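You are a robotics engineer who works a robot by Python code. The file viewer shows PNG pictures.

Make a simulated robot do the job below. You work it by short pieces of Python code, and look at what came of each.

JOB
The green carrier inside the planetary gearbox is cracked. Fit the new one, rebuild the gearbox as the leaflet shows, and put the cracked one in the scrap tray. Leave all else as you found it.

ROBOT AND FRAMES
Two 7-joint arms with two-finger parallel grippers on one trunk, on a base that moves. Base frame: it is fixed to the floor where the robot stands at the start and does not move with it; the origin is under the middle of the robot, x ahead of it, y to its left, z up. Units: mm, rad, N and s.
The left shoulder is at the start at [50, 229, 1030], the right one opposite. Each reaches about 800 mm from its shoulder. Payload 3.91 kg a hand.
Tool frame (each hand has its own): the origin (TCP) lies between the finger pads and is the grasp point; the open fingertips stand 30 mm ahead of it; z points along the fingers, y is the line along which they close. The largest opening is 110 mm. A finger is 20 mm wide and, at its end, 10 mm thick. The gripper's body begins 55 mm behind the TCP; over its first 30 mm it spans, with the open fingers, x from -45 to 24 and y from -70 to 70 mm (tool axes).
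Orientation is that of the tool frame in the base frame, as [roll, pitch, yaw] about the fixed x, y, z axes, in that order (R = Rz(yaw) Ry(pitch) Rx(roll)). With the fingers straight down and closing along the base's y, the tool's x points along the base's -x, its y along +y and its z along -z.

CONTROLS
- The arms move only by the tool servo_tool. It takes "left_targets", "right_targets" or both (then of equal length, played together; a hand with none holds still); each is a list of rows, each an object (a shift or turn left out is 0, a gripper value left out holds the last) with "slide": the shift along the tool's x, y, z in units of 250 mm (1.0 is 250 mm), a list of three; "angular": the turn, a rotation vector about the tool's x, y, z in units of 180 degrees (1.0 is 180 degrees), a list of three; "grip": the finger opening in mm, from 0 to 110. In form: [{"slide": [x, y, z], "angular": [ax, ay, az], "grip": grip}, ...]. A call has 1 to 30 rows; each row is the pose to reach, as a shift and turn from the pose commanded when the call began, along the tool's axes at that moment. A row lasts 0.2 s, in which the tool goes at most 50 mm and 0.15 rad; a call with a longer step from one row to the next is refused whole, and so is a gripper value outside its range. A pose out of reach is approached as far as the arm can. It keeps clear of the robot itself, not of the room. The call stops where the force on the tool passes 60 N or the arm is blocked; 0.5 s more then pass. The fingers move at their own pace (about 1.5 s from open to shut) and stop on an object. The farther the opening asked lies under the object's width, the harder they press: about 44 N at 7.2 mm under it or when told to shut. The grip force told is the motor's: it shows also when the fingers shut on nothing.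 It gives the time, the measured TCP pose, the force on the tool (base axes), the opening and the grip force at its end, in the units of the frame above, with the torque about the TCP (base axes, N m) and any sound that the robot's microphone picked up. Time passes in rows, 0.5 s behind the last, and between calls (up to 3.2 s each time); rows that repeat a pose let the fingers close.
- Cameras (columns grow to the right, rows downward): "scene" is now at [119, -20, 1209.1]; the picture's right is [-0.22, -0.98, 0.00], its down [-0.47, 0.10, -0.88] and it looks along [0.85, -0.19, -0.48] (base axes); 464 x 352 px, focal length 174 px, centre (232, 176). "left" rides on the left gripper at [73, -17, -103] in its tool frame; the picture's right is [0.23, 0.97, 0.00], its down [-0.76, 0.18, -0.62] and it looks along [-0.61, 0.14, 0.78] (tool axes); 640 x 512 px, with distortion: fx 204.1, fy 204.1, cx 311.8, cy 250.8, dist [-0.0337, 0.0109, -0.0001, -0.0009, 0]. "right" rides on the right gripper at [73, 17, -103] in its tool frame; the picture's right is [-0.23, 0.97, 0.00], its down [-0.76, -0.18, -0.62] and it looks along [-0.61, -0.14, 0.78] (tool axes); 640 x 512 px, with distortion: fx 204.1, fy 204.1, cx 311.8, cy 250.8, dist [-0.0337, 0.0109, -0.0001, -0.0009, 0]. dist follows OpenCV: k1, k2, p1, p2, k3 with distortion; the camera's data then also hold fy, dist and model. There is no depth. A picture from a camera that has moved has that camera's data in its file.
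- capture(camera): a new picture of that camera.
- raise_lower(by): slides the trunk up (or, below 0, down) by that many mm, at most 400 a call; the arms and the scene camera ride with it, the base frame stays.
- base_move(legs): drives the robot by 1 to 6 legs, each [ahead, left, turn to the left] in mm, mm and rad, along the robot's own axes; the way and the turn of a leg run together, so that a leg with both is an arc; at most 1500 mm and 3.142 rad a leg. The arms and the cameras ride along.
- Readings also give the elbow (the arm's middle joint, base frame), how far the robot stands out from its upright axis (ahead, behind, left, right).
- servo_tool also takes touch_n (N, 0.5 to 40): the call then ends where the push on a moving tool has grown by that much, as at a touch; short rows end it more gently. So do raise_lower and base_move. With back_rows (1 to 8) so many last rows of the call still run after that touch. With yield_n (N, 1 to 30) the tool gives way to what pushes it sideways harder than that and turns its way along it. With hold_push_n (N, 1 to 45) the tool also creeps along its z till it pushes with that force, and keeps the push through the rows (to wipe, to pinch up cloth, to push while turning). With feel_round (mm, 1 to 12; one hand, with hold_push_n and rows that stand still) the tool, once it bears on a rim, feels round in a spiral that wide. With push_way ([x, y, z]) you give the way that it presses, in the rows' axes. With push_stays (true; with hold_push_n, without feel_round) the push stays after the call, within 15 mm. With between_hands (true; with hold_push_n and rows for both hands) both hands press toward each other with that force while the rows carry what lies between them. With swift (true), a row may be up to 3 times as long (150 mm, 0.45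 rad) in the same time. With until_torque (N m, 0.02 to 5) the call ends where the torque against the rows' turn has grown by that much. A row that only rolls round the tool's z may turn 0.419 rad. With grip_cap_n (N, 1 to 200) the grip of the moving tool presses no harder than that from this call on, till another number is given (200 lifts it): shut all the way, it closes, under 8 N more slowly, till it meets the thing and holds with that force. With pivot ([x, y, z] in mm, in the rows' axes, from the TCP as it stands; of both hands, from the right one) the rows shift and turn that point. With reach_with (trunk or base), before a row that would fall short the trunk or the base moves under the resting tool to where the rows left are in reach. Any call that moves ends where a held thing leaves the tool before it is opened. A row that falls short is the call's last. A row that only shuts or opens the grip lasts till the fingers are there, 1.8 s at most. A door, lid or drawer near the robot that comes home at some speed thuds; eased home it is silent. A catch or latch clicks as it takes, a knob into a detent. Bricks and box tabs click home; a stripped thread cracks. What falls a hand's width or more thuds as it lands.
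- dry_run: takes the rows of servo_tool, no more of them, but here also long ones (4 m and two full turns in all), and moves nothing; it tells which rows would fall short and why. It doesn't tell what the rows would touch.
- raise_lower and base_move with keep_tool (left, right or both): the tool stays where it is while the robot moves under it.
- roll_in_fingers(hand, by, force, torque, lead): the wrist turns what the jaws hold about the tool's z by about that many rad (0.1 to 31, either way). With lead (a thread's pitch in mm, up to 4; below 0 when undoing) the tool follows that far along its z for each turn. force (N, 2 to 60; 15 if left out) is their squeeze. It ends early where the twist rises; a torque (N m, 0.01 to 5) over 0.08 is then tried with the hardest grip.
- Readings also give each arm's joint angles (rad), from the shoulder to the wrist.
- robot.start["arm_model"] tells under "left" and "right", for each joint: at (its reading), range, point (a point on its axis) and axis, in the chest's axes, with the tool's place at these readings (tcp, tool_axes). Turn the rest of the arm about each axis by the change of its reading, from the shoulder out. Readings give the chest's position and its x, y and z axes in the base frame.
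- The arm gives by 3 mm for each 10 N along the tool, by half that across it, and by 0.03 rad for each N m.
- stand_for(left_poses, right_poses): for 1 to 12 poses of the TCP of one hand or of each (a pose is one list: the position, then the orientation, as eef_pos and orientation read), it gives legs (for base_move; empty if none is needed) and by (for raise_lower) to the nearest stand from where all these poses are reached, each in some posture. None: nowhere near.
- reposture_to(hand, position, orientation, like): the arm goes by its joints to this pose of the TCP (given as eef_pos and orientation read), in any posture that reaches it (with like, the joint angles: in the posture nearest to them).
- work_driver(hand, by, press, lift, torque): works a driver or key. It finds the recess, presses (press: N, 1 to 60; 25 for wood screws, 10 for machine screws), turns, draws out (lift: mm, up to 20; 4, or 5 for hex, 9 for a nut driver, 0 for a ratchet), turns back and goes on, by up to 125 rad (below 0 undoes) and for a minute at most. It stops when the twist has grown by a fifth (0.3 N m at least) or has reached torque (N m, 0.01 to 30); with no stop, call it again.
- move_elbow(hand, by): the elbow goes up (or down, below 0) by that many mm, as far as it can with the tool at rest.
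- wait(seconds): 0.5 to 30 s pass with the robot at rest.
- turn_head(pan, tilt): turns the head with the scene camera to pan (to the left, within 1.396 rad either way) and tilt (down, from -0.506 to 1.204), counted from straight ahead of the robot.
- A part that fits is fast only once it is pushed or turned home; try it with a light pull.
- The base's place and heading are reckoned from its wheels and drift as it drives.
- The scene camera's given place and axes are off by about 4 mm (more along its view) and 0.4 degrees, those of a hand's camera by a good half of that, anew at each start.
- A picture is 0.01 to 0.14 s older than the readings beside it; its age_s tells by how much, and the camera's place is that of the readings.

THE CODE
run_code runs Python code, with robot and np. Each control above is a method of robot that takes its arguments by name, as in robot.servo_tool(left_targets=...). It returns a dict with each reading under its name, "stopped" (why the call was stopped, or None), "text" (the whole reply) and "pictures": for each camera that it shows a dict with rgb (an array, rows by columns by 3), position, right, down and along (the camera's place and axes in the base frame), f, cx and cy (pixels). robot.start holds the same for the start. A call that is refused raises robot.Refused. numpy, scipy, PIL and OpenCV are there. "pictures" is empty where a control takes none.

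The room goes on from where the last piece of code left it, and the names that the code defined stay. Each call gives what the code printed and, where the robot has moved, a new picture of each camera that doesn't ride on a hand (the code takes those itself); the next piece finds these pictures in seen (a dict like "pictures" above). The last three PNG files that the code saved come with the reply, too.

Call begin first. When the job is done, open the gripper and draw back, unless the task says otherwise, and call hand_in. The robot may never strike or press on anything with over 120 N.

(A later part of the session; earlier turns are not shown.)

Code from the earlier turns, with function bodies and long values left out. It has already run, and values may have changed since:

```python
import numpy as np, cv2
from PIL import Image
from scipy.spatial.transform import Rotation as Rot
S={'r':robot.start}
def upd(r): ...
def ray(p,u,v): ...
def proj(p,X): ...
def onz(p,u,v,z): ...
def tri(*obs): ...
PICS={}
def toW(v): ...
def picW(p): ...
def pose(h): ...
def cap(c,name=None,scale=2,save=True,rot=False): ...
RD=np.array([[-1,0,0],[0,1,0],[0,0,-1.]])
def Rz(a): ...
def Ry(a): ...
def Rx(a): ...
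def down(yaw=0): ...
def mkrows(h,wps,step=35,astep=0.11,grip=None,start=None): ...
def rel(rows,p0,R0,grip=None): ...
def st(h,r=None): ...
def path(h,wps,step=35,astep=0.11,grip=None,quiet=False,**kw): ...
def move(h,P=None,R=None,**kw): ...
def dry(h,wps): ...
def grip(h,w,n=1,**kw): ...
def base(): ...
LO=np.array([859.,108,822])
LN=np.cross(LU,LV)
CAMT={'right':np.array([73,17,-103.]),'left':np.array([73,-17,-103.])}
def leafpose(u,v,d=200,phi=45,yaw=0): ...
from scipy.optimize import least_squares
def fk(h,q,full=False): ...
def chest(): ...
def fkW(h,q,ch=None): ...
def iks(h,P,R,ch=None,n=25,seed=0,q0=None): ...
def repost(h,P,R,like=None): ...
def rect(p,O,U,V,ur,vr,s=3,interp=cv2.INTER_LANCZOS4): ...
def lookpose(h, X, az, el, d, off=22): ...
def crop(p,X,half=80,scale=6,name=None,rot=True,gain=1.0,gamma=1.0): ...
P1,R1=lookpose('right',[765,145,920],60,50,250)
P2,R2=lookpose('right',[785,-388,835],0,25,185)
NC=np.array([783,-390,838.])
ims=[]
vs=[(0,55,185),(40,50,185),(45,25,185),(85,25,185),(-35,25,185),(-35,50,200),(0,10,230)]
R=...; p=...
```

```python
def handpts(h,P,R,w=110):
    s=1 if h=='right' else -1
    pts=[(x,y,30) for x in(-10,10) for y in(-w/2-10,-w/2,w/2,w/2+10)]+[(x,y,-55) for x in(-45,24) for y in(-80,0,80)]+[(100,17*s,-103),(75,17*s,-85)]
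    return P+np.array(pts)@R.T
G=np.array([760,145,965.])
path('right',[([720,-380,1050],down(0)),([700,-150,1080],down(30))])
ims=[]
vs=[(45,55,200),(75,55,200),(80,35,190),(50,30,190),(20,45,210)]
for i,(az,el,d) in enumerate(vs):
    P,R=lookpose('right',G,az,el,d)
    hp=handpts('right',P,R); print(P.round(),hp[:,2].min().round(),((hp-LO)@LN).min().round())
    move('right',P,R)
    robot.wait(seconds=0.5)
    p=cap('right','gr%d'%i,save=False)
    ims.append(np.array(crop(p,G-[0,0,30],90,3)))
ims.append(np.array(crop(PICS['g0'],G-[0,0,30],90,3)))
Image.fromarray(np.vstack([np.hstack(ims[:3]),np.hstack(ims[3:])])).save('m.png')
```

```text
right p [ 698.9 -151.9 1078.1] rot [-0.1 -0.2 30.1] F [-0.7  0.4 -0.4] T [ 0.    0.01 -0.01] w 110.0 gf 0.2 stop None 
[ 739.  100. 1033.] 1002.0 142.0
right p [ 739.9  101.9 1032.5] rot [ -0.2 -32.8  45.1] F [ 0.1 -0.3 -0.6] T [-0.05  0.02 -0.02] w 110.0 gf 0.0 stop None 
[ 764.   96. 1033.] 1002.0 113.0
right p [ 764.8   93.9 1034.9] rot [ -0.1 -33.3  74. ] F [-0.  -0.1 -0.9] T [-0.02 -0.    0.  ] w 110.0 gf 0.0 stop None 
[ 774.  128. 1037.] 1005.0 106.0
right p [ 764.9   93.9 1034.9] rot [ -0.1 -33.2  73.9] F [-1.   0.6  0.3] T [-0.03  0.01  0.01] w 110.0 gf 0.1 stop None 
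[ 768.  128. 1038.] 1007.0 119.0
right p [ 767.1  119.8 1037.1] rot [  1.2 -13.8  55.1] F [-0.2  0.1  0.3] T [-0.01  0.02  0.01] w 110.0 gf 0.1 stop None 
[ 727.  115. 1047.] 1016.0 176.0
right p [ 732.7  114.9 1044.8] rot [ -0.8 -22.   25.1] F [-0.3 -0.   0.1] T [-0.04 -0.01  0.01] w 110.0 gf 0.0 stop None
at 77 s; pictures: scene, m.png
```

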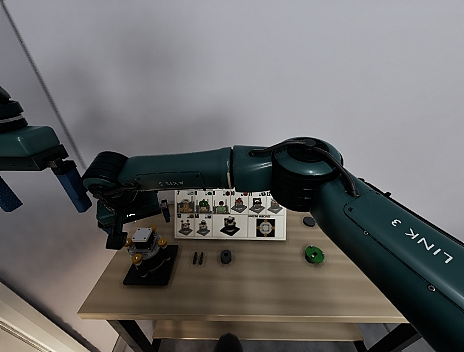

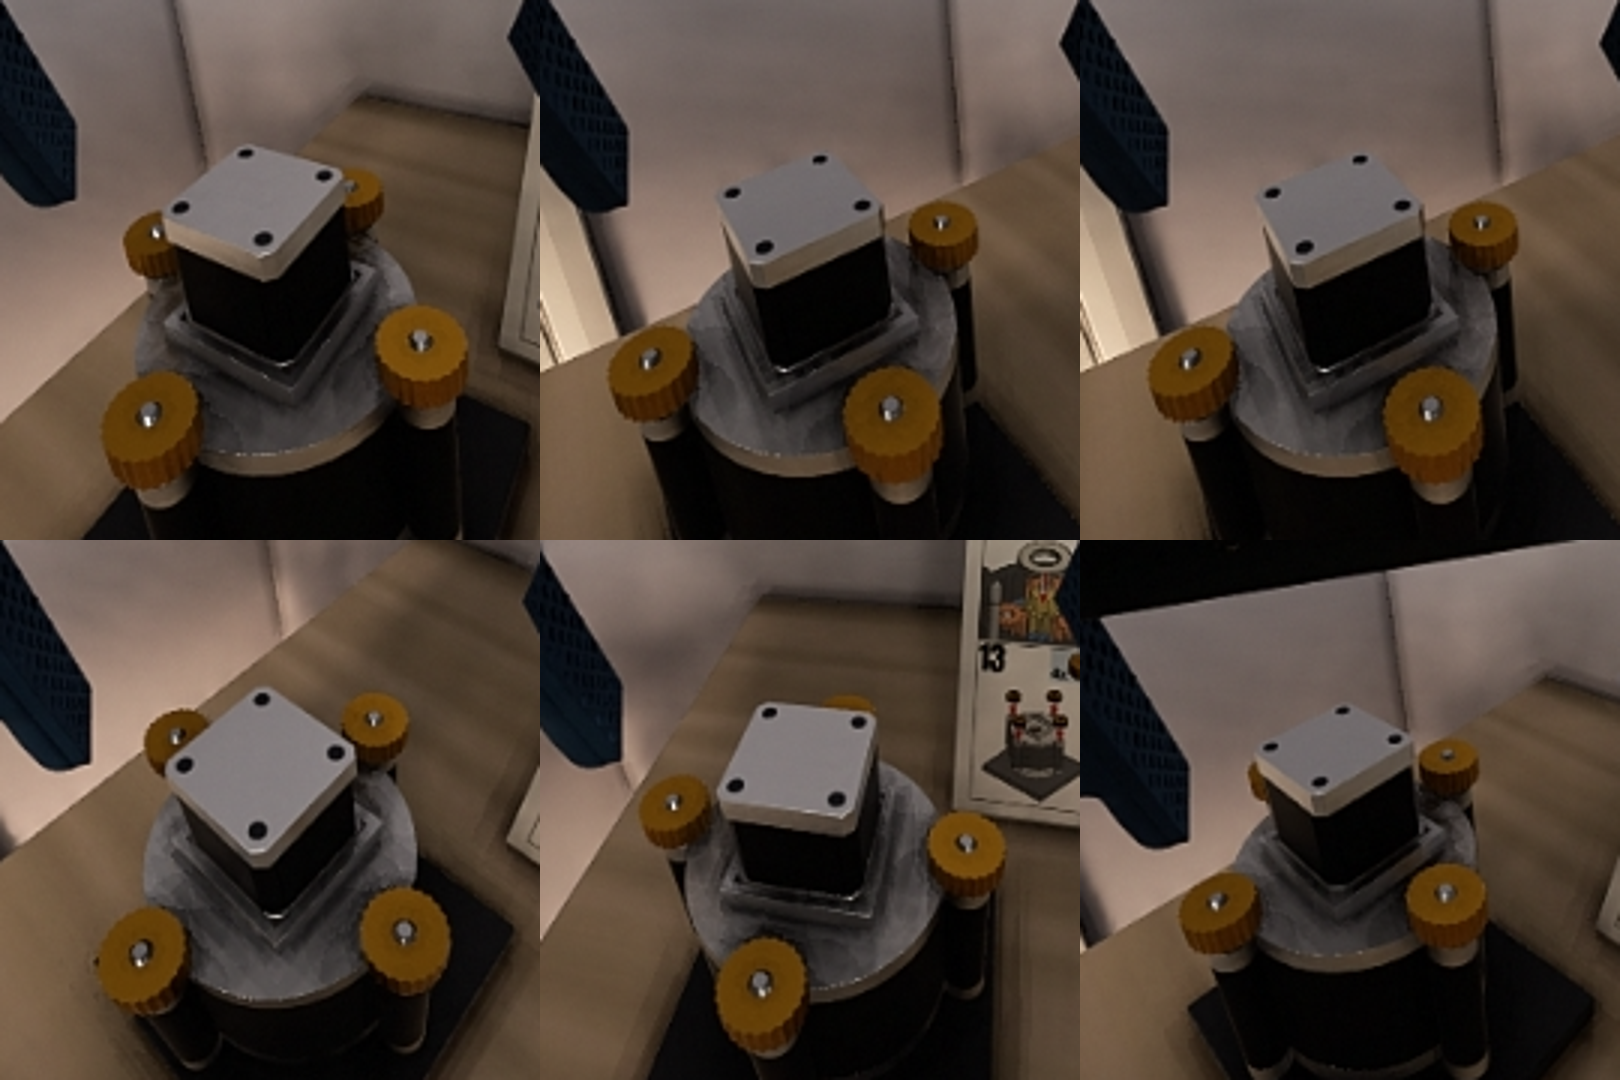

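```python
path('right',[([700,0,1090],Rz(25)@Ry(-20)@RD),([680,-280,1100],down(0))])
ims=[]
vs=[(0,25,185),(0,50,200),(30,28,185),(-45,28,185),(-90,28,185),(-135,28,185),(-180,28,185),(-60,48,200),(0,10,210)]
for i,(az,el,d) in enumerate(vs):
    P,R=lookpose('left',G,az,el,d)
    hp=handpts('left',P,R); print(P.round(),hp[:,2].min().round(),((hp-LO)@LN).min().round())
    wps=[(P,R)]
    if i==7: wps=[([760,145,1060],down(-120))]+wps
    move('left',P,R) if i!=7 else path('left',wps)
    robot.wait(seconds=0.5)
    p=cap('left','gl%d'%i,save=False); print(S['r']['left_joint angles'],toW(S['r']['left_elbow']).round())
    ims.append(np.array(crop(p,G-[0,0,30],80,3)))
Image.fromarray(np.vstack([np.hstack(ims[:3]),np.hstack(ims[3:6]),np.hstack(ims[6:])])).save('m.png')
```

```text
right p [ 680.6 -279.5 1099.2] rot [0.3 0.2 0.3] F [ 0.3 -0.6 -0.6] T [-0.01 -0.01  0.02] w 110.0 gf 0.1 stop None 
[ 760.  162. 1034.] 1003.0 164.0
left p [ 761.   160.  1033.4] rot [ 0.1 -2.9 -0.3] F [ 1.  -0.4 -0.8] T [0.02 0.   0.02] w 110.1 gf 0.0 stop None 
[1.838, 0.993, -1.824, 1.848, -1.478, 1.473, -2.316] [ 531.  367. 1243.]
[ 720.  162. 1037.] 1006.0 195.0
left p [ 717.5  161.9 1036.5] rot [ -0.1 -28.3   0.4] F [-0.2 -0.4  0.4] T [ 0.02 -0.01  0.02] w 110.1 gf 0.1 stop None 
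[1.855, 1.278, -1.852, 2.328, -1.958, 1.272, -2.023] [ 455.  407. 1223.]
[ 748.  158. 1034.] 1003.0 147.0
left p [ 749.6  157.3 1032.9] rot [ 0.2 -5.8 29.8] F [-1.6 -0.4 -0.1] T [ 0.02 -0.01  0.01] w 110.1 gf 0.1 stop None 
[1.827, 1.002, -1.819, 1.923, -1.553, 1.484, -1.721] [ 531.  366. 1244.]
[ 770.  159. 1034.] 1003.0 118.0
left p [ 768.2  160.7 1035.1] rot [ -0.1  -6.2 -38. ] F [ 0.1  0.2 -0.4] T [-0.   -0.04  0.02] w 110.1 gf 0.2 stop None 
[1.606, 1.03, -1.501, 1.831, -1.539, 1.557, -3.012] [ 528.  375. 1194.]
[ 777.  148. 1034.] 1003.0 102.0
left p [ 768.2  159.7 1035. ] rot [ -0.3  -6.1 -38. ] F [-0.2  0.3  0.1] T [ 0.02 -0.01  0.01] w 110.1 gf 0.1 stop None 
[1.567, 1.025, -1.442, 1.829, -1.552, 1.588, -3.009] [ 531.  371. 1190.]
[ 774.  135. 1034.] 1003.0 117.0
left p [ 764.8  160.  1034.5] rot [  0.2  -6.4 -38.8] F [ 0.1 -0.  -0.3] T [ 0.02 -0.01  0.03] w 110.1 gf 0.0 stop None 
[1.566, 1.031, -1.442, 1.843, -1.557, 1.581, -3.012] [ 525.  373. 1187.]
[ 763.  128. 1034.] 1003.0 134.0
left p [ 766.5  159.  1034.9] rot [  0.2  -6.4 -38.7] F [ 0.2 -0.1  0.3] T [-0.01  0.   -0.01] w 110.1 gf 0.0 stop None 
[1.566, 1.03, -1.442, 1.841, -1.557, 1.581, -3.011] [ 525.  373. 1187.]
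[ 756.  186. 1038.] 1007.0 125.0
left p [ 765.3  156.8 1035.5] rot [  0.6  -6.1 -39.2] F [-0.1 -0.2  0.1] T [-0.01  0.   -0.01] w 110.1 gf 0.0 stop None 
[1.567, 1.026, -1.443, 1.848, -1.562, 1.587, -3.011] [ 534.  371. 1188.]
[ 774.  162. 1056.] 1024.0 161.0
left p [ 774.1  162.3 1055. ] rot [-0.4 12.2  0. ] F [-0.2 -0.1  0.4] T [-0.01 -0.05 -0.01] w 110.1 gf 0.1 stop None 
[1.614, 0.85, -1.484, 1.543, -1.398, 1.852, -2.423] [ 572.  337. 1204.]
at 96 s; pictures: scene, m.png
```

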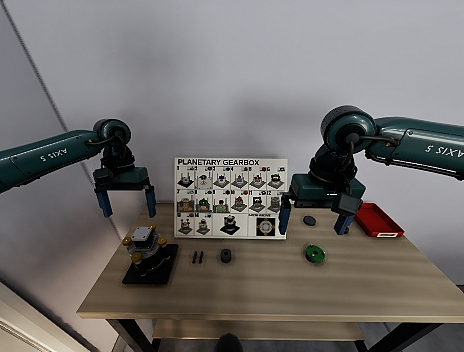

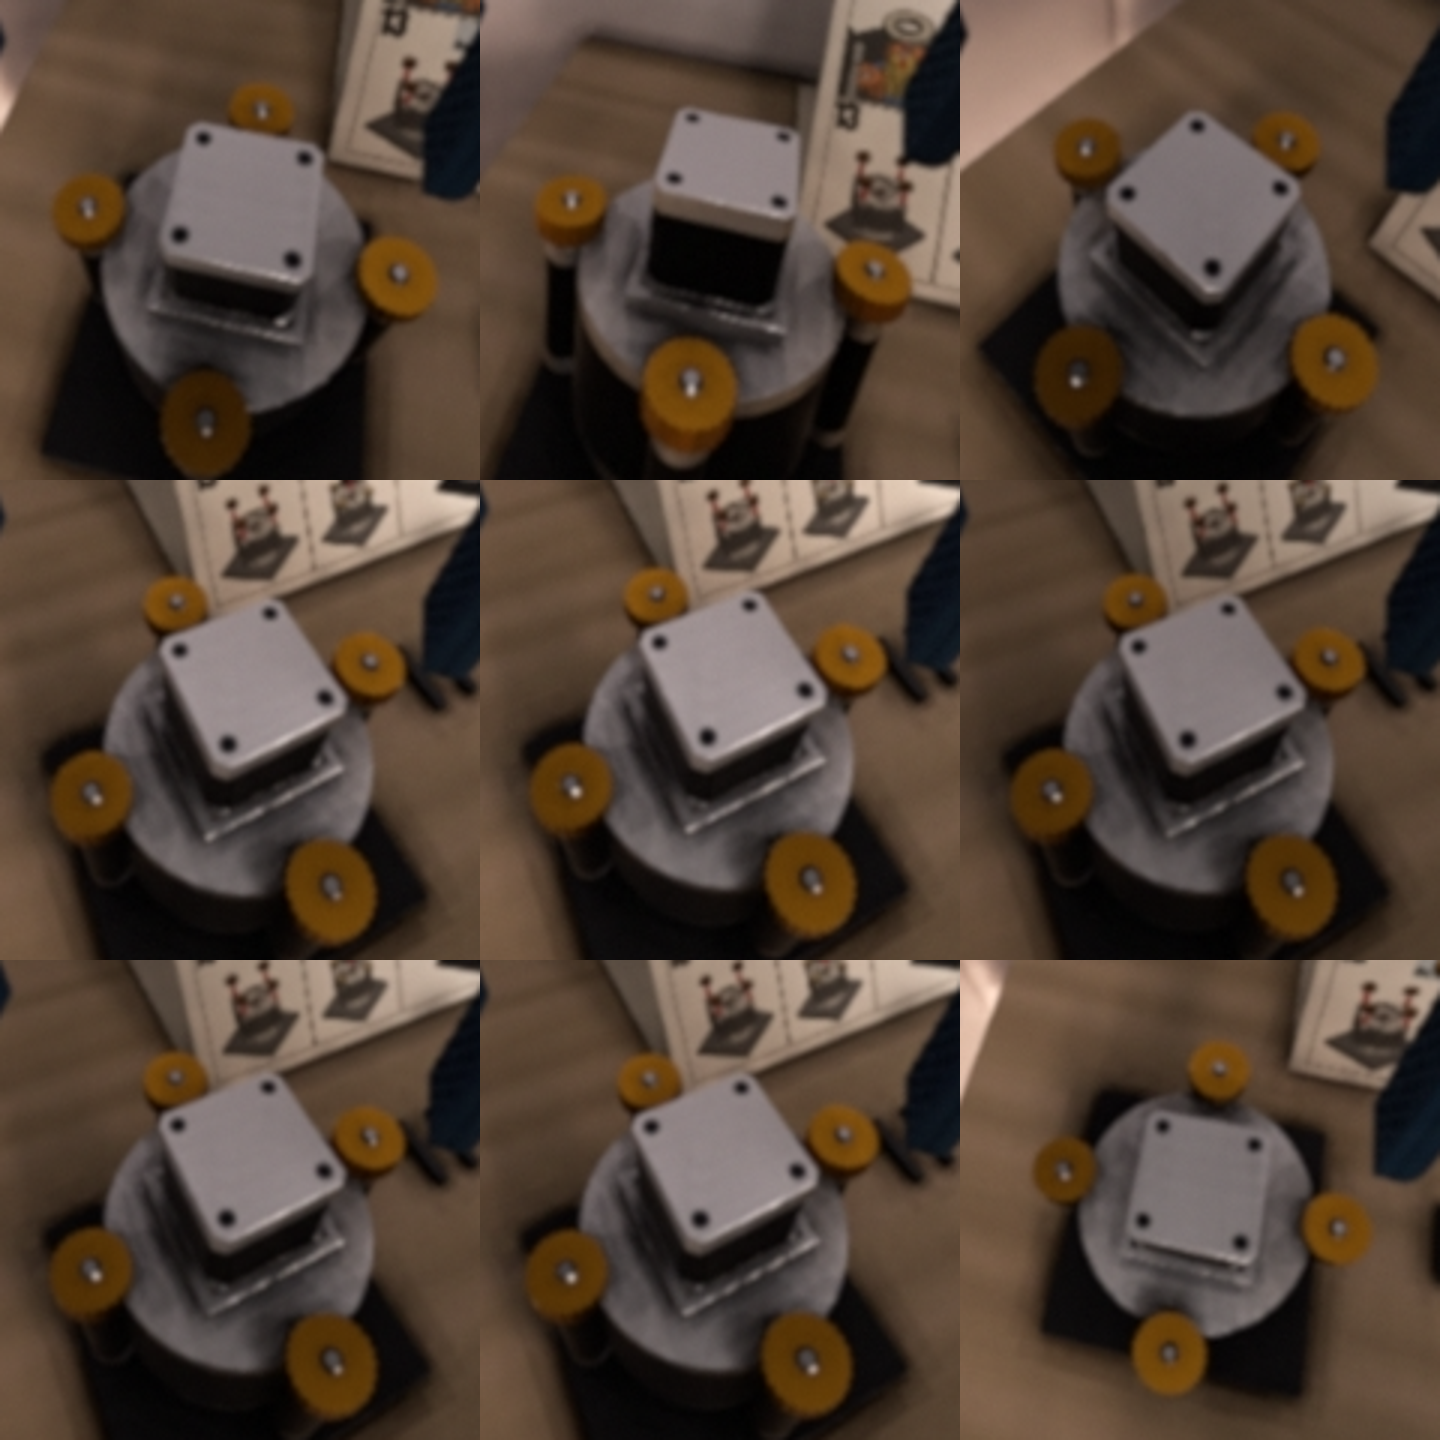

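```python
vs=[(60,28,185),(105,28,185),(150,28,185),(195,28,185),(240,28,185),(140,15,200),(70,45,200),(0,25,230)]
for i,(az,el,d) in enumerate(vs):
    P,R=lookpose('left',G,az,el,d)
    hp=handpts('left',P,R)
    move('left',P,R)
    robot.wait(seconds=0.5)
    p=cap('left','gl%d'%(i+9),save=False)
def blob(p,uv,r=4,dark=True):
    g=p['rgb'].astype(float).mean(2); u,v=uv
    for it in range(4):
        ui,vi=int(round(u)),int(round(v)); R_=r+2
        yy,xx=np.mgrid[vi-R_:vi+R_+1,ui-R_:ui+R_+1]; w=g[vi-R_:vi+R_+1,ui-R_:ui+R_+1]
        m=np.hypot(xx-u,yy-v)<=r
        hi=np.percentile(w[m],85); lo=w[m].min()
        wt=np.clip(hi-0.3*(hi-lo)-w,0,None)*m
        u,v=(wt*xx).sum()/wt.sum(),(wt*yy).sum()/wt.sum()
    return np.array([u,v])
# first guess from gl0 / gr3 crops
def uncrop(p,X,half,scale,x,y,rot=True):
    u,v=proj(p,X)[0]; u0,v0=int(round(u-half)),int(round(v-half)); n=2*half*scale
    if rot: x,y=n-x,n-y
    return np.array([u0+x/scale-0.5,v0+y/scale-0.5])
Gc=G-[0,0,30]
a=[uncrop(PICS['gl0'],Gc,80,3,x,y) for x,y in[(203,138),(305,158),(293,259),(180,235)]]
b=[uncrop(PICS['gr1'],Gc,90,3,x-540,y) for x,y in[(820,159),(863,205),(764,247),(733,192)]]
SCR=[]
for i in range(4):
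    X,e=tri((PICS['gl0'],*a[i]),(PICS['gr1'],*b[i])); print(X,e); SCR.append(X)
SCR=np.array(SCR)
```

```text
left p [ 742.9  151.  1033.4] rot [ 0.1 -6.1 60.3] F [-0.4 -0.8  0.2] T [-0.02 -0.   -0.03] w 110.1 gf 0.1 stop None 
left p [ 744.5  136.9 1033.6] rot [  0.   -6.1 104.8] F [ 0.4 -0.   1. ] T [ 0.01  0.01 -0.01] w 110.1 gf 0.1 stop None 
left p [ 755.6  128.8 1033. ] rot [ -0.1  -6.  150. ] F [-0.9 -0.1  1. ] T [ 0.04 -0.02 -0.03] w 110.1 gf 0.0 stop None 
left p [ 766.8  129.7 1033.2] rot [  -0.1   -6.  -164.7] F [ 0.1 -0.5 -0.1] T [ 0.02 -0.03  0.  ] w 110.1 gf 0.1 stop None 
left p [ 776.2  138.5 1033.8] rot [   0.2   -6.3 -120.1] F [-0.4 -0.8 -0.6] T [-0.02 -0.01 -0.02] w 110.1 gf 0.2 stop None 
left p [ 742.7  138.1 1047.7] rot [ -0.2   6.8 139.7] F [ 0.6  0.4 -0.4] T [-0.01 -0.02  0.  ] w 110.1 gf 0.0 stop None 
left p [ 732.7  120.  1039.4] rot [ -0.1 -22.9  70.2] F [ 0.3 -0.1  0. ] T [-0.02  0.03  0.  ] w 110.1 gf 0.1 stop None 
left p [ 741.2  159.9 1075.4] rot [-0.  -3.2 -0.1] F [-0.3 -0.  -1.1] T [-0.01  0.01  0.  ] w 110.1 gf 0.1 stop None 
[776.1 160.7 963.8] [1.0, 1.0]
[776.4 129.  963.8] [1.0, 1.0]
[744.7 128.7 964.1] [1.2, 1.2]
[744.5 160.3 964.1] [0.9, 0.9]
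at 120 s; pictures: scene
```

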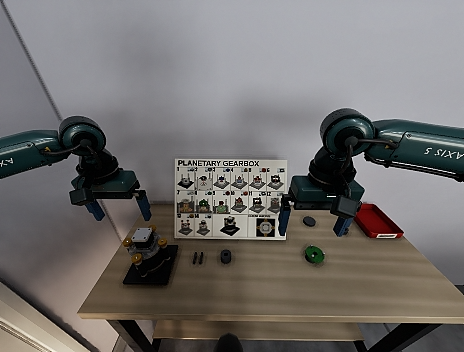

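```python
def camR(p): return np.stack([p['right'],p['down'],p['along']],1)
names=['gl%d'%i for i in range(17)]+['gr%d'%i for i in range(5)]+['g0']
for n in ['gl0','gl1','gl2','gl9','gl11','gr0','gr1','gr3','n1']:
    p=PICS[n]; print(n,p['Rt'].T@(p['position']-p['tcp']),Rot.from_matrix(p['Rt'].T@camR(p)).as_rotvec(degrees=True))
OBS={}
for n in names:
    p=PICS[n]; uv=proj(p,SCR); o=[]
    g=cv2.GaussianBlur(p['rgb'].astype(np.float32).mean(2),(0,0),1.0)
    # common shift search
    best=None
    for du in np.arange(-6,6.1,0.5):
        for dv in np.arange(-6,6.1,0.5):
            q=(uv+[du,dv]).astype(np.float32)
            val=lambda q: cv2.remap(g,q[:,0:1].copy(),q[:,1:2].copy(),cv2.INTER_LINEAR).sum()
            c=q.mean(0); q2=(q+(c-q)/np.linalg.norm(c-q,axis=1)[:,None]*4.5).astype(np.float32)
            q3=(q-(c-q)/np.linalg.norm(c-q,axis=1)[:,None]*3.5).astype(np.float32)
            s=2*val(q)-val(q2)-val(q3)
            if best is None or s<best[0]: best=(s,du,dv)
    OBS[n]=np.array([blob(p,x+best[1:],3) for x in uv]); print(n,(OBS[n]-uv).mean(0),(OBS[n]-uv).std(0))
```

```text
gl0 [  74.44  -16.98 -103.07] [-32.54 -25.76  73.65]
gl1 [  71.64  -16.28 -101.82] [-32.51 -25.59  73.75]
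gl2 [  73.76  -17.09 -102.91] [-32.41 -26.1   73.74]
gl9 [  72.65  -16.77 -101.97] [-32.35 -25.74  73.97]
gl11 [  71.4   -17.57 -103.64] [-32.34 -25.94  73.89]
gr0 [  72.68   17.59 -102.04] [-27.56 -34.66  98.77]
gr1 [  75.25   17.03 -102.55] [-27.35 -34.6   98.82]
gr3 [  72.82   16.75 -102.73] [-27.21 -34.7   98.73]
n1 [  73.98   16.1  -102.28] [-27.3  -34.48  98.62]
gl0 [-0.19  1.04] [0.13 0.16]
gl1 [0.4  4.15] [0.39 0.46]
gl2 [0.96 1.4 ] [0.15 0.21]
gl3 [-0.98  0.55] [0.17 0.11]
gl4 [-1.39  2.77] [0.32 0.33]
gl5 [-1.22  2.05] [0.32 0.3 ]
gl6 [-0.95  2.34] [0.12 0.25]
gl7 [1.29 1.91] [0.24 0.17]
gl8 [0.89 0.54] [0.21 0.23]
gl9 [1.18 3.15] [0.38 0.53]
gl10 [-0.    5.99] [0.43 0.81]
gl11 [-2.54  6.89] [0.41 0.92]
gl12 [-3.3  3.4] [0.49 0.79]
gl13 [-2.55  3.39] [0.38 0.53]
gl14 [-0.56  3.73] [0.27 0.48]
gl15 [0.75 5.84] [0.44 0.74]
gl16 [0.91 0.93] [0.16 0.19]
gr0 [1.06 0.69] [0.16 0.04]
gr1 [ 0.89 -1.03] [0.17 0.16]
gr2 [ 0.79 -1.03] [0.15 0.14]
gr3 [-0.35 -1.09] [0.35 0.34]
gr4 [ 0.14 -1.08] [0.22 0.29]
g0 [1.77 0.45] [0.17 0.07]
at 120 s; pictures: none, as the robot has not moved
```

```python
def corr(p,x):
    q=dict(p); C=camR(p); C2=C@Rot.from_rotvec(np.radians(x[3:6])).as_matrix()
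    q['position']=p['position']+C@x[:3]; q['right'],q['down'],q['along']=C2.T; return q
MT={}
for h,k in(('left','gl'),('right','gr')):
    ns=[n for n in names if n.startswith(k)]
    MT[h]=(CAMT[h],Rot.from_matrix([PICS[n]['Rt'].T@camR(PICS[n]) for n in ns]).mean().as_matrix())
def fromtcp(p,h):
    q=dict(p); q['position']=p['tcp']+p['Rt']@MT[h][0]; q['right'],q['down'],q['along']=(p['Rt']@MT[h][1]).T; return q
def scr(x): 
    return np.array([x[:3]+Rz(x[3])@np.array([a,b,0])*x[4]/2 for a,b in[(1,1),(1,-1),(-1,-1),(-1,1)]])
for mode in('cam','tcp'):
    def f(x):
        X=scr(x); out=[]
        for n in names:
            h='left' if n[1]=='l' else 'right'
            p=PICS[n] if mode=='cam' else fromtcp(PICS[n],h)
            out.append((proj(corr(p,x[5:11] if h=='left' else x[11:17]),X)-OBS[n]).ravel())
        pr=np.array([2,2,2.5,.25,.25,.25]*2)
        return np.r_[np.concatenate(out),x[5:]/pr*0.5]
    s=least_squares(f,np.r_[760,145,964,0,31,np.zeros(12)])
    print(mode,s.x,np.sqrt((s.fun[:-12]**2).mean()))
    print(s.fun[:-12].reshape(len(names),4,2).mean(1).T)
    print('within',s.fun[:-12].reshape(len(names),4,2).std(1).mean())
```

```text
cam [758.9  145.67 968.85   0.09  31.07   1.75   0.22  -3.34  -0.05  -0.36
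   0.11   2.7    2.13   2.41  -0.25  -0.27   0.23] 0.7661541323042301
[[ 0.69 -0.28  0.03  0.14  0.55  0.39  0.12 -2.09 -0.12 -0.14  0.13  1.05
   0.49 -0.5  -0.2  -0.03 -0.3  -0.41 -0.07  0.03  1.06  0.01 -0.69]
 [ 0.82 -0.13  1.67  1.04 -1.19 -0.42 -0.72 -0.31 -0.32  0.97 -0.76 -1.53
   1.06 -0.39  0.28 -0.6   0.57 -1.11  1.22  1.22 -0.53 -0.44 -0.28]]
within 0.10080480712262169
tcp [758.6  145.21 968.27   0.58  31.21  -0.91  -1.02  -4.2   -0.27   0.51
   0.13   1.26   1.65   1.63  -0.05   0.24  -0.17] 0.6087894922045478
[[ 0.91  0.4  -0.89 -0.62 -0.55  0.15 -0.93  0.12  0.35  0.27  0.33  0.06
   0.56 -0.13  0.08 -0.63  0.66  0.28 -0.61 -0.39  0.03  0.51  0.25]
 [-0.5   0.38  1.16 -1.16 -0.87  1.6  -0.31 -0.76  0.31  0.24 -0.82  0.81
   0.64 -0.26 -0.74 -0.28  0.63  0.17 -0.43 -0.39  0.45  0.43 -0.23]]
within 0.08778598491210537
at 120 s; pictures: none, as the robot has not moved
```

```python
CMD={h:pose(h) for h in('left','right')}
HIST={'left':[],'right':[]}
def st(h):
    r=S['r']; p,R=pose(h)
    e=Rot.from_matrix(R@RD.T).as_euler('xyz',degrees=True)
    d=p-CMD[h][0]; da=Rot.from_matrix(R@CMD[h][1].T).as_rotvec(degrees=True)
    extra=[l for l in r['text'].split('\n') if not any(l.startswith(k) for k in('clock','left_','right_','trunk','robot x','stands','chest','head','left joints','right joints'))]
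    print(h[0],'p',p.round(1),'rot',e.round(1),'d',d.round(1),da.round(1),'F',toW(r[h+'_force']).round(1),'T',toW(r[h+'_wrist_torque']).round(2),'w',r[h+'_gripper_width'],'gf',r[h+'_finger_force'],r.get('stopped') or '',extra or '')
def sync(h): CMD[h]=pose(h)
def send(h,rows,grip=None,**kw):
    p0,R0=CMD[h]
    r=upd(robot.servo_tool(**{h+'_targets':rel(rows,p0,R0,grip)},**kw))
    CMD[h]=rows[-1]
    p,R=pose(h)
    if r['stopped'] or kw.get('hold_push_n') or kw.get('yield_n'): sync(h); HIST[h]=[]
    elif np.linalg.norm(p-CMD[h][0])>6 or Rot.from_matrix(R@CMD[h][1].T).magnitude()>0.04: print('!! off the commanded pose',p-CMD[h][0]); sync(h); HIST[h]=[]; r['short']=True
    else: HIST[h].append(np.r_[p-CMD[h][0],Rot.from_matrix(R@CMD[h][1].T).as_rotvec(degrees=True)])
    return r
def path(h,wps,step=30,astep=0.11,grip=None,quiet=False,hold=1,**kw):
    rows=mkrows(h,wps,step,astep,start=CMD[h]); rows+= [rows[-1]]*hold
    while rows:
        ch,rows=rows[:30],rows[30:]
        r=send(h,ch,grip,**kw)
        if r['stopped'] or r.get('short'): break
    if not quiet: st(h)
    return r
def cap(c,name=None,scale=2,save=False,rot=True):
    r=robot.capture(camera=c); p=picW(r['pictures'][c])
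    upd({k:v for k,v in r.items() if k!='pictures'})
    if c!='scene': p['tcp'],p['Rt']=pose(c); p['cmd']=CMD[c]; p['h']=c
    name=name or c
    PICS[name]=p
    if save:
        im=Image.fromarray(p['rgb']); im=im.resize((im.width*scale,im.height*scale),Image.LANCZOS)
        if rot and c!='scene': im=im.rotate(180)
        im.save(name+'.png')
    return p
def findscr(p):
    uv=proj(p,SCR); g=cv2.GaussianBlur(p['rgb'].astype(np.float32).mean(2),(0,0),1.0); best=None
    val=lambda q: cv2.remap(g,q[:,0:1].astype(np.float32),q[:,1:2].astype(np.float32),cv2.INTER_LINEAR).sum()
    for du in np.arange(-6,6.1,0.5):
        for dv in np.arange(-6,6.1,0.5):
            q=uv+[du,dv]; c=q.mean(0); e=(c-q)/np.linalg.norm(c-q,axis=1)[:,None]
            s=2*val(q)-val(q+e*4.5)-val(q-e*3.5)
            if best is None or s<best[0]: best=(s,du,dv)
    return np.array([blob(p,x+best[1:],3) for x in uv])
SCR=scr([758.7,145.4,968.5,0.3,31])
P0=np.array([759,145,1015.])
for i,d in enumerate([(0,0,0),(20,0,0),(0,0,0),(-20,0,0),(0,0,0),(0,20,0),(0,0,0),(0,-20,0),(0,0,0),(0,0,40),(0,0,0),(1,0,0),(2,0,0),(1,0,0),(0,0,0)]):
    move('left',P0+d,RD)
    p=cap('left','t%d'%i); OBS['t%d'%i]=findscr(p); print('      ',d,OBS['t%d'%i].mean(0))
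print(np.mean(HIST['left'],0),np.std(HIST['left'],0))
```

```text
l p [ 761.   145.3 1014.3] rot [-0.   0.2  0.1] d [ 2.   0.3 -0.7] [-0.   0.2  0.1] F [0.2 1.  0.1] T [-0.   -0.01  0.02] w 110.1 gf 0.2  
       (0, 0, 0) [311.93 207.43]
l p [ 780.5  145.8 1014.7] rot [-0.   0.2  0.1] d [ 1.5  0.8 -0.3] [-0.   0.2  0.1] F [ 0.4  0.2 -0.1] T [0.01 0.02 0.01] w 110.1 gf 0.0  
       (20, 0, 0) [317.2 183.8]
l p [ 759.4  145.7 1015.3] rot [-0.   0.2  0.1] d [0.4 0.7 0.3] [-0.   0.2  0.1] F [0.4 0.1 0.1] T [-0.02 -0.01  0.01] w 110.1 gf 0.0  
       (0, 0, 0) [311.86 206.22]
l p [ 740.5  144.7 1015.1] rot [-0.   0.1  0.1] d [ 1.5 -0.3  0.1] [-0.   0.1  0.1] F [0.3 0.4 0.1] T [0.01 0.02 0.01] w 110.1 gf 0.0  
       (-20, 0, 0) [307.1  227.01]
l p [ 759.2  145.2 1012.7] rot [-0.   0.2  0.1] d [ 0.2  0.2 -2.3] [-0.   0.2  0.1] F [-0.6 -0.  -0.5] T [ 0.04 -0.02  0.01] w 110.1 gf 0.1  
       (0, 0, 0) [311.12 207.46]
l p [ 758.1  164.7 1013.9] rot [-0.1  0.2  0.1] d [-0.9 -0.3 -1.1] [-0.1  0.2  0.1] F [ 0.1  0.4 -0.2] T [0.04 0.02 0.  ] w 110.1 gf 0.1  
       (0, 20, 0) [285.65 202.93]
l p [ 759.1  146.8 1014.8] rot [-0.   0.2  0.1] d [ 0.1  1.8 -0.2] [-0.   0.2  0.1] F [ 0.1 -0.3 -0.6] T [ 0.02  0.   -0.01] w 110.1 gf 0.0  
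       (0, 0, 0) [309.82 207.72]
l p [ 758.4  126.2 1013.5] rot [-0.   0.2  0.1] d [-0.6  1.2 -1.5] [-0.   0.2  0.1] F [-0.  -0.5 -0.3] T [ 0.01 -0.01  0.01] w 110.1 gf 0.1  
       (0, -20, 0) [332.77 213.47]
l p [ 758.6  146.2 1013.8] rot [-0.1  0.2  0.1] d [-0.4  1.2 -1.2] [-0.1  0.2  0.1] F [-0.5 -0.2 -0.8] T [ 0.01 -0.02 -0.02] w 110.1 gf 0.1  
       (0, 0, 0) [309.81 208.42]
l p [ 756.1  145.6 1054.7] rot [-0.   0.1  0.1] d [-2.9  0.6 -0.3] [-0.   0.1  0.1] F [ 0.4 -0.6  0.3] T [0.   0.01 0.02] w 110.1 gf 0.0  
       (0, 0, 40) [309.39 190.69]
l p [ 758.2  146.2 1014.6] rot [-0.   0.2  0.1] d [-0.8  1.2 -0.4] [-0.   0.2  0.1] F [-0.1 -0.6  0. ] T [ 0.01 -0.    0.02] w 110.1 gf 0.1  
       (0, 0, 0) [309.89 208.46]
l p [ 759.   145.8 1014. ] rot [-0.   0.2  0.1] d [-1.   0.8 -1. ] [-0.   0.2  0.1] F [0.3 0.7 0.2] T [-0.03  0.02 -0.03] w 110.1 gf 0.2  
       (1, 0, 0) [310.08 207.26]
l p [ 761.3  146.5 1014.1] rot [-0.   0.2  0.1] d [ 0.3  1.5 -0.9] [-0.   0.2  0.1] F [ 0.  -0.3  0.2] T [-0.02 -0.   -0.02] w 110.1 gf 0.0  
       (2, 0, 0) [310.27 206.07]
l p [ 759.5  145.6 1014.1] rot [-0.   0.2  0.1] d [-0.5  0.6 -0.9] [-0.   0.2  0.1] F [ 0.5 -0.2  0. ] T [ 0.03 -0.01  0.  ] w 110.1 gf 0.1  
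       (1, 0, 0) [310.18 207.24]
l p [ 758.9  146.2 1012.9] rot [-0.   0.2  0.1] d [-0.1  1.2 -2.1] [-0.   0.2  0.1] F [-0.6 -1.2 -1.1] T [ 0.    0.   -0.01] w 110.1 gf 0.0  
       (0, 0, 0) [309.94 208.38]
[-0.07  0.76 -0.83 -0.04  0.16  0.15] [1.16 0.6  0.72 0.02 0.04 0.  ]
at 131 s; pictures: scene
```

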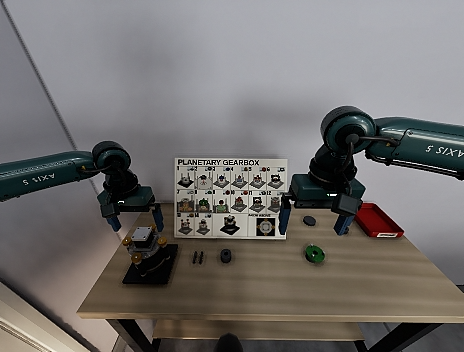

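```python
for step in (5,20):
  for i,d in enumerate([(20,0,0),(0,0,0),(-20,0,0),(0,0,0),(0,20,0),(0,0,0),(0,-20,0),(0,0,0)]):
    move('left',P0+d,RD,step=step,quiet=True)
    if d==(0,0,0):
        p=cap('left','tt'); a=findscr(p).mean(0); robot.wait(seconds=1.0); p=cap('left','tt'); b=findscr(p).mean(0)
        print(step,a,b,pose('left')[0]-P0,p['position']-(P0+RD@CAMT['left']),S['r']['robot x, y, heading'],S['r']['chest position'])
```

```text
5 [310.8  208.14] [310.85 207.7 ] [-0.39 -0.03  0.4 ] [-0.64 -0.32  0.7 ] [323.0, -32.8, 0.264] [324.3, -29.8, 1193.8]
5 [311.25 206.86] [311.12 206.87] [ 1.5  0.8 -0.5] [ 1.3  -0.43 -0.4 ] [323.0, -32.8, 0.264] [324.5, -29.8, 1193.8]
5 [311.11 208.05] [311.13 208.08] [ 1.03 -0.93 -0.2 ] [ 1.19 -0.09  0.  ] [323.0, -32.8, 0.264] [324.5, -29.9, 1193.7]
5 [311.34 207.74] [311.53 207.75] [ 0.79  0.48 -0.3 ] [ 0.35  0.66 -0.2 ] [323.0, -32.8, 0.264] [324.5, -29.1, 1193.6]
20 [310.27 207.48] [310.15 207.72] [-0.44  0.91 -1.1 ] [ 0.73  1.28 -0.1 ] [323.0, -32.8, 0.264] [324.8, -29.1, 1193.6]
20 [311.1 206.3] [311.21 206.3 ] [ 1.27  0.35 -0.5 ] [ 1.8   0.27 -0.1 ] [323.0, -32.8, 0.264] [324.2, -29.1, 1193.6]
20 [312.25 206.86] [312.1  206.81] [ 2.2  -0.42 -1.5 ] [ 2.58 -0.67  0.3 ] [323.0, -32.8, 0.264] [325.6, -29.5, 1191.0]
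20 [312.  207.2] [311.92 207.26] [ 0.67 -0.32 -1.2 ] [0.21 0.9  0.3 ] [323.0, -32.9, 0.264] [325.8, -29.7, 1191.1]
at 154 s; pictures: scene
```

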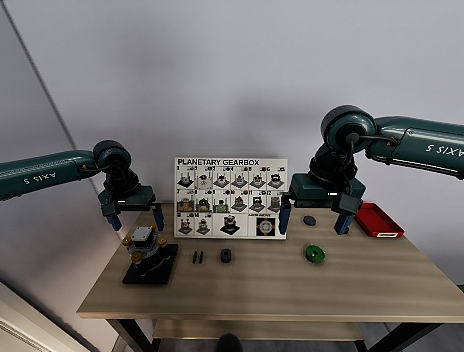

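```python
def avgp(p,h):
    a=fromtcp(p,h); q=dict(p); q['position']=(a['position']+p['position'])/2
    C=Rot.from_matrix([camR(a),camR(p)]).mean().as_matrix(); q['right'],q['down'],q['along']=C.T; return q
ns=[n for n in names if n not in('gr2',)]+['t%d'%i for i in range(11)]
hs=['right' if (n[:2]=='gr' or n=='g0') else 'left' for n in ns]
AV={n:avgp(PICS[n],h) for n,h in zip(ns,hs)}
def f(x):
    X=scr(np.r_[x[:4],31.0]); out=[]
    for i,(n,h) in enumerate(zip(ns,hs)):
        p=corr(AV[n],x[4:10] if h=='left' else x[10:16]); p['position']=p['position']+x[16+3*i:19+3*i]
        out.append((proj(p,X)-OBS[n]).ravel()/0.12)
    return np.r_[np.concatenate(out),x[4:16]/np.array([1.5,1.5,2.5,.2,.2,.2]*2),x[16:]/0.5]
s=least_squares(f,np.r_[759,145,968,0,np.zeros(12+3*len(ns))])
cov=np.linalg.inv(s.jac.T@s.jac)
print(s.x[:16]); print(np.sqrt(np.diag(cov))[:16]); print(s.x[16:].reshape(-1,3).std(0))
CX={'left':s.x[4:10],'right':s.x[10:16]}
SCR=scr(np.r_[s.x[:4],31.0]); GC=s.x[:2].copy()
def cal(p,h=None):
    h=h or p['h']; q=corr(avgp(p,h),CX[h]); q['h']=h; return q
# camera in tool frame
def toolcam(p,h=None):
    h=h or p['h']; q=dict(p); q['position']=MT[h][0]; q['right'],q['down'],q['along']=MT[h][1].T; return corr(q,CX[h])
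def draw(p,curves,X,half=80,scale=6,name=None,gain=1.0,gamma=1.0,rot=True,cols=None):
    u,v=proj(p,X)[0]; u0,v0=int(round(u-half)),int(round(v-half))
    im=np.array(crop(p,X,half,scale,None,False,gain,gamma)).copy()
    for k,c in enumerate(curves):
        q=(proj(p,c)-[u0,v0]+0.5)*scale-0.5; col=(cols or [(0,255,255),(255,255,0),(255,0,255),(0,255,0)])[k%len(cols or [0]*4)]
        if len(q)==1: cv2.drawMarker(im,tuple(int(round(t)) for t in q[0]),col,cv2.MARKER_CROSS,10,1)
        else: cv2.polylines(im,[np.round(q*16).astype(np.int32)],False,col,1,cv2.LINE_AA,4)
    if rot: im=im[::-1,::-1]
    if name: Image.fromarray(im).save(name+'.png')
    return im
def circ(c,r,z=None,a0=0,a1=360,n=73):
    a=np.radians(np.linspace(a0,a1,n)); z=c[2] if z is None else z
    return np.stack([c[0]+r*np.cos(a),c[1]+r*np.sin(a),np.full(n,z)],1)
ims=[]
for h,n in(('left','t0'),('right','gr0')):
    tc=toolcam(PICS[n],h)
    cs=[np.array([[10,y,0],[10,y,30],[-10,y,30],[-10,y,0]]) for y in(-55,55)]+[np.array([[10,y,30],[10,y+10*np.sign(y),30]]) for y in(-55,55)]
    ims.append(draw(tc,cs,[0,0,20],120,6,gamma=0.6)[400:1040])
Image.fromarray(np.vstack(ims)).save('m.png')
```

```text
[758.72 145.41 968.61   0.32   0.12  -0.62  -2.83  -0.15   0.13   0.21
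   1.71   1.41   2.63  -0.21   0.1   -0.03]
[0.12 0.12 0.64 0.13 0.33 0.51 0.49 0.08 0.11 0.11 0.5  0.7  0.44 0.11
 0.13 0.11]
[0.35 0.43 0.31]
at 154 s; pictures: m.png
```

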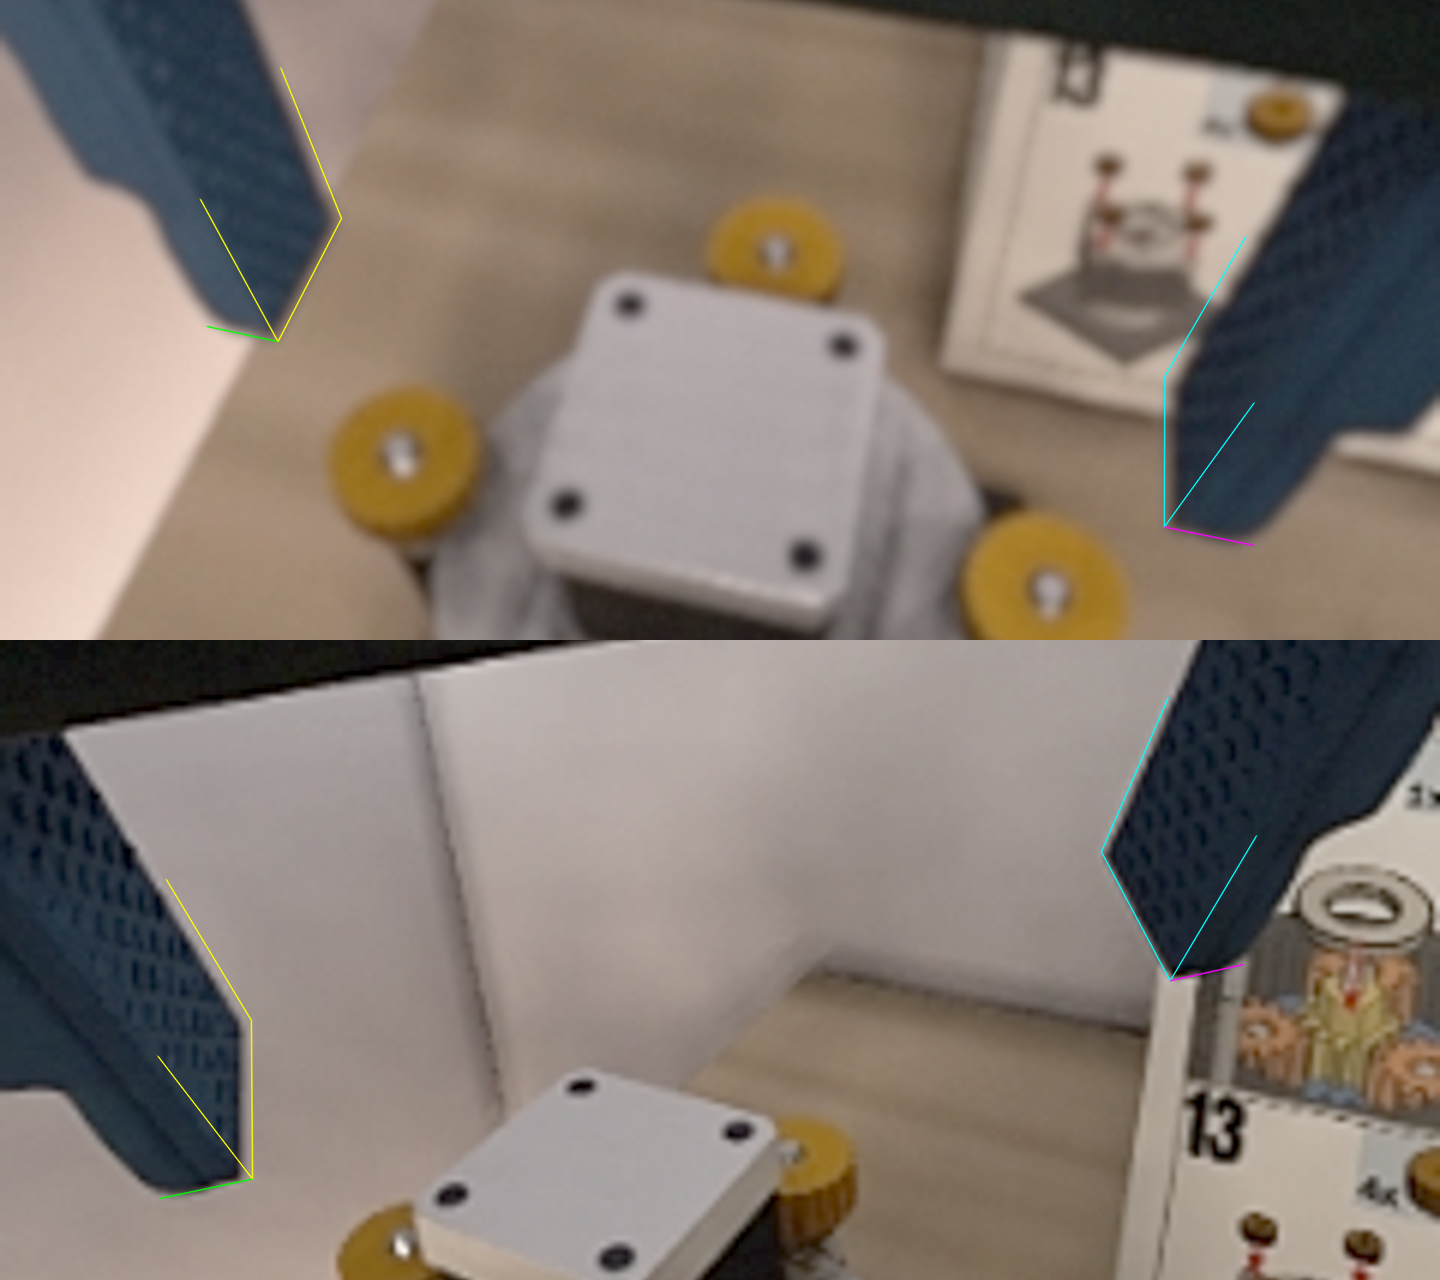

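```python
BA={}
for i,(n,h) in enumerate(zip(ns,hs)):
    p=corr(AV[n],CX[h]); p['position']=p['position']+s.x[16+3*i:19+3*i]; p['h']=h; BA[n]=p
# stud tips from crops
T={'N':[('gr0',149,412),('gr1',650-540,356),('gr3',140,951-540),('gr4',761-540,982-540)],
   'R':[('gr0',421,341),('gr1',891-540,407),('gr3',405,930-540),('gr4',966-540,843-540)],
   'F':[('gr0',350,186),('gr1',941-540,222),('gr3',374,718-540)],
   'L':[('gr0',156,232),('gr3',177,735-540),('gr4',673-540,802-540)]}
for k,v in T.items():
    print(k,tri(*[(BA[n],*uncrop(PICS[n],Gc,90,3,x,y)) for n,x,y in v]))
def gb(r,a,z): return np.array([GC[0]+r*np.cos(np.radians(a)),GC[1]+r*np.sin(np.radians(a)),z])
cs=[circ(gb(52,a,940),12) for a in(0,90,180,270)]+[circ(gb(52,a,930),12) for a in(180,270)]+[circ(gb(0,0,924),46)]
draw(BA['gr1'],cs,Gc,100,6,'m',gamma=0.6);
```

```text
N (array([706.7, 145. , 936.4]), [0.1, 0.1, 0.2, 0.2])
R (array([759.3,  93.6, 935.5]), [0.3, 0.2, 0.2, 0.1])
F (array([809.9, 145.1, 936.5]), [0.1, 0.2, 0.2])
L (array([758.7, 198. , 934.4]), [0.3, 0.2, 0.2])
at 154 s; pictures: m.png
```

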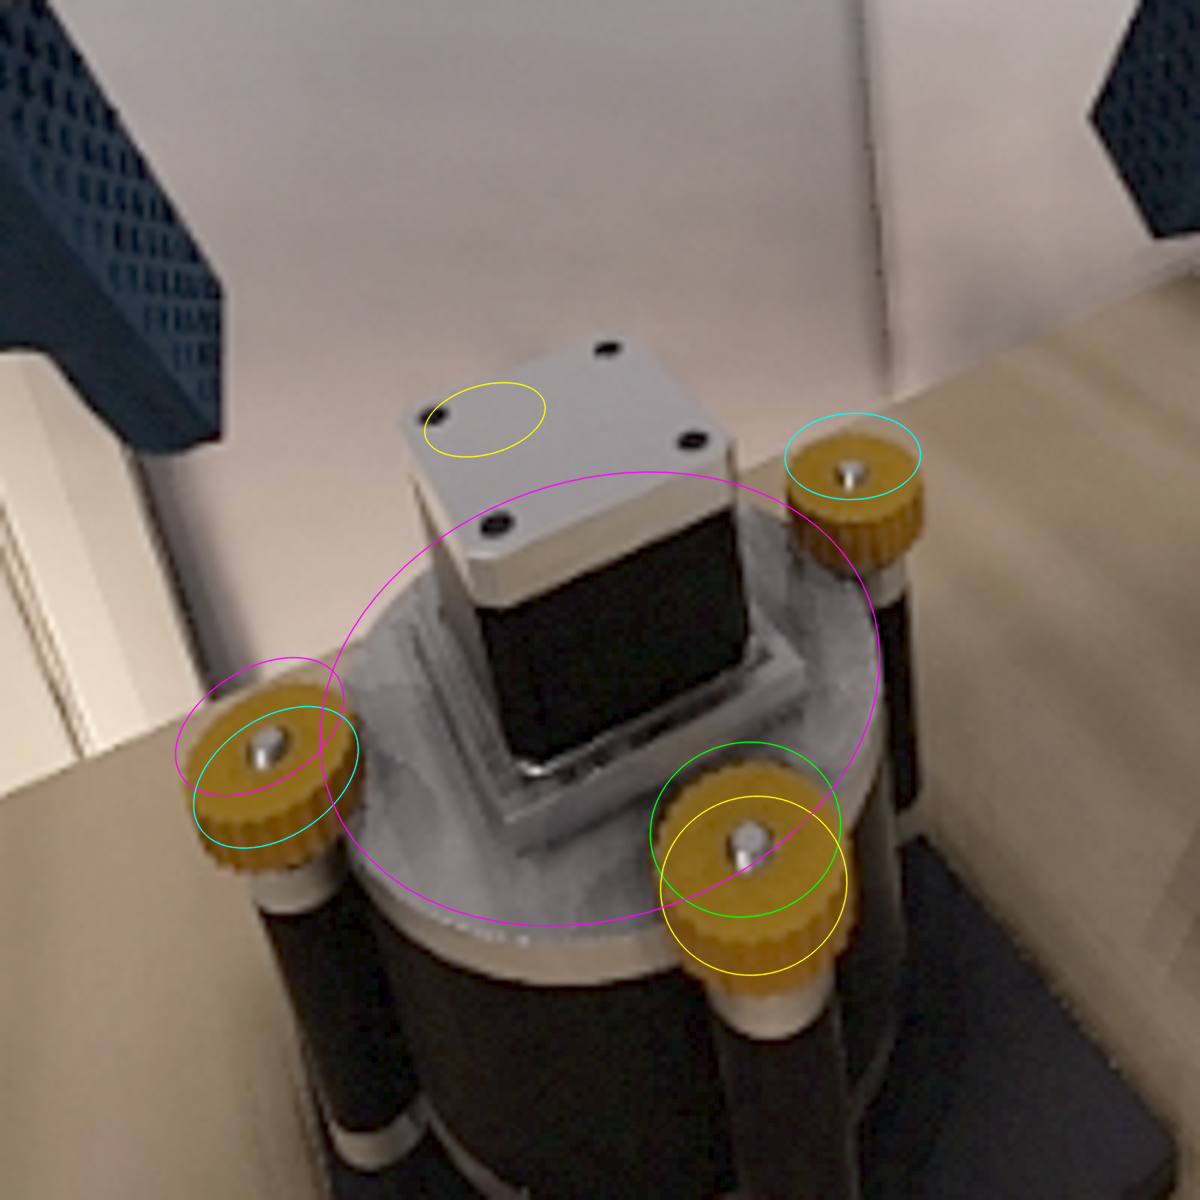

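```python
def sq(c,w,z,a=0):
    return np.array([np.r_[c[:2],z]+Rz(a)@np.array([x,y,0])*w/2 for x,y in[(1,1),(1,-1),(-1,-1),(-1,1),(1,1)]])
cs=[circ(gb(52,a,934.5),12) for a in(0,180,270)]+[circ(gb(52,a,924.5),12) for a in(180,270)]+[circ(gb(0,0,920.5),46),circ(gb(0,0,914.5),46,a0=150,a1=300),sq(GC,42.3,968.6),sq(GC,50,926)]
draw(BA['gr1'],cs,Gc,100,6,'m',gamma=0.6);
cs=[circ(gb(0,0,z),46,a0=180,a1=280) for z in (914.5,890,865)]+[sq(GC,130,830),sq(GC,130,820)]
draw(BA['g0'],cs,[760,145,880],110,6,'m2',gamma=0.4);
```

```text
at 154 s; pictures: m.png, m2.png
```

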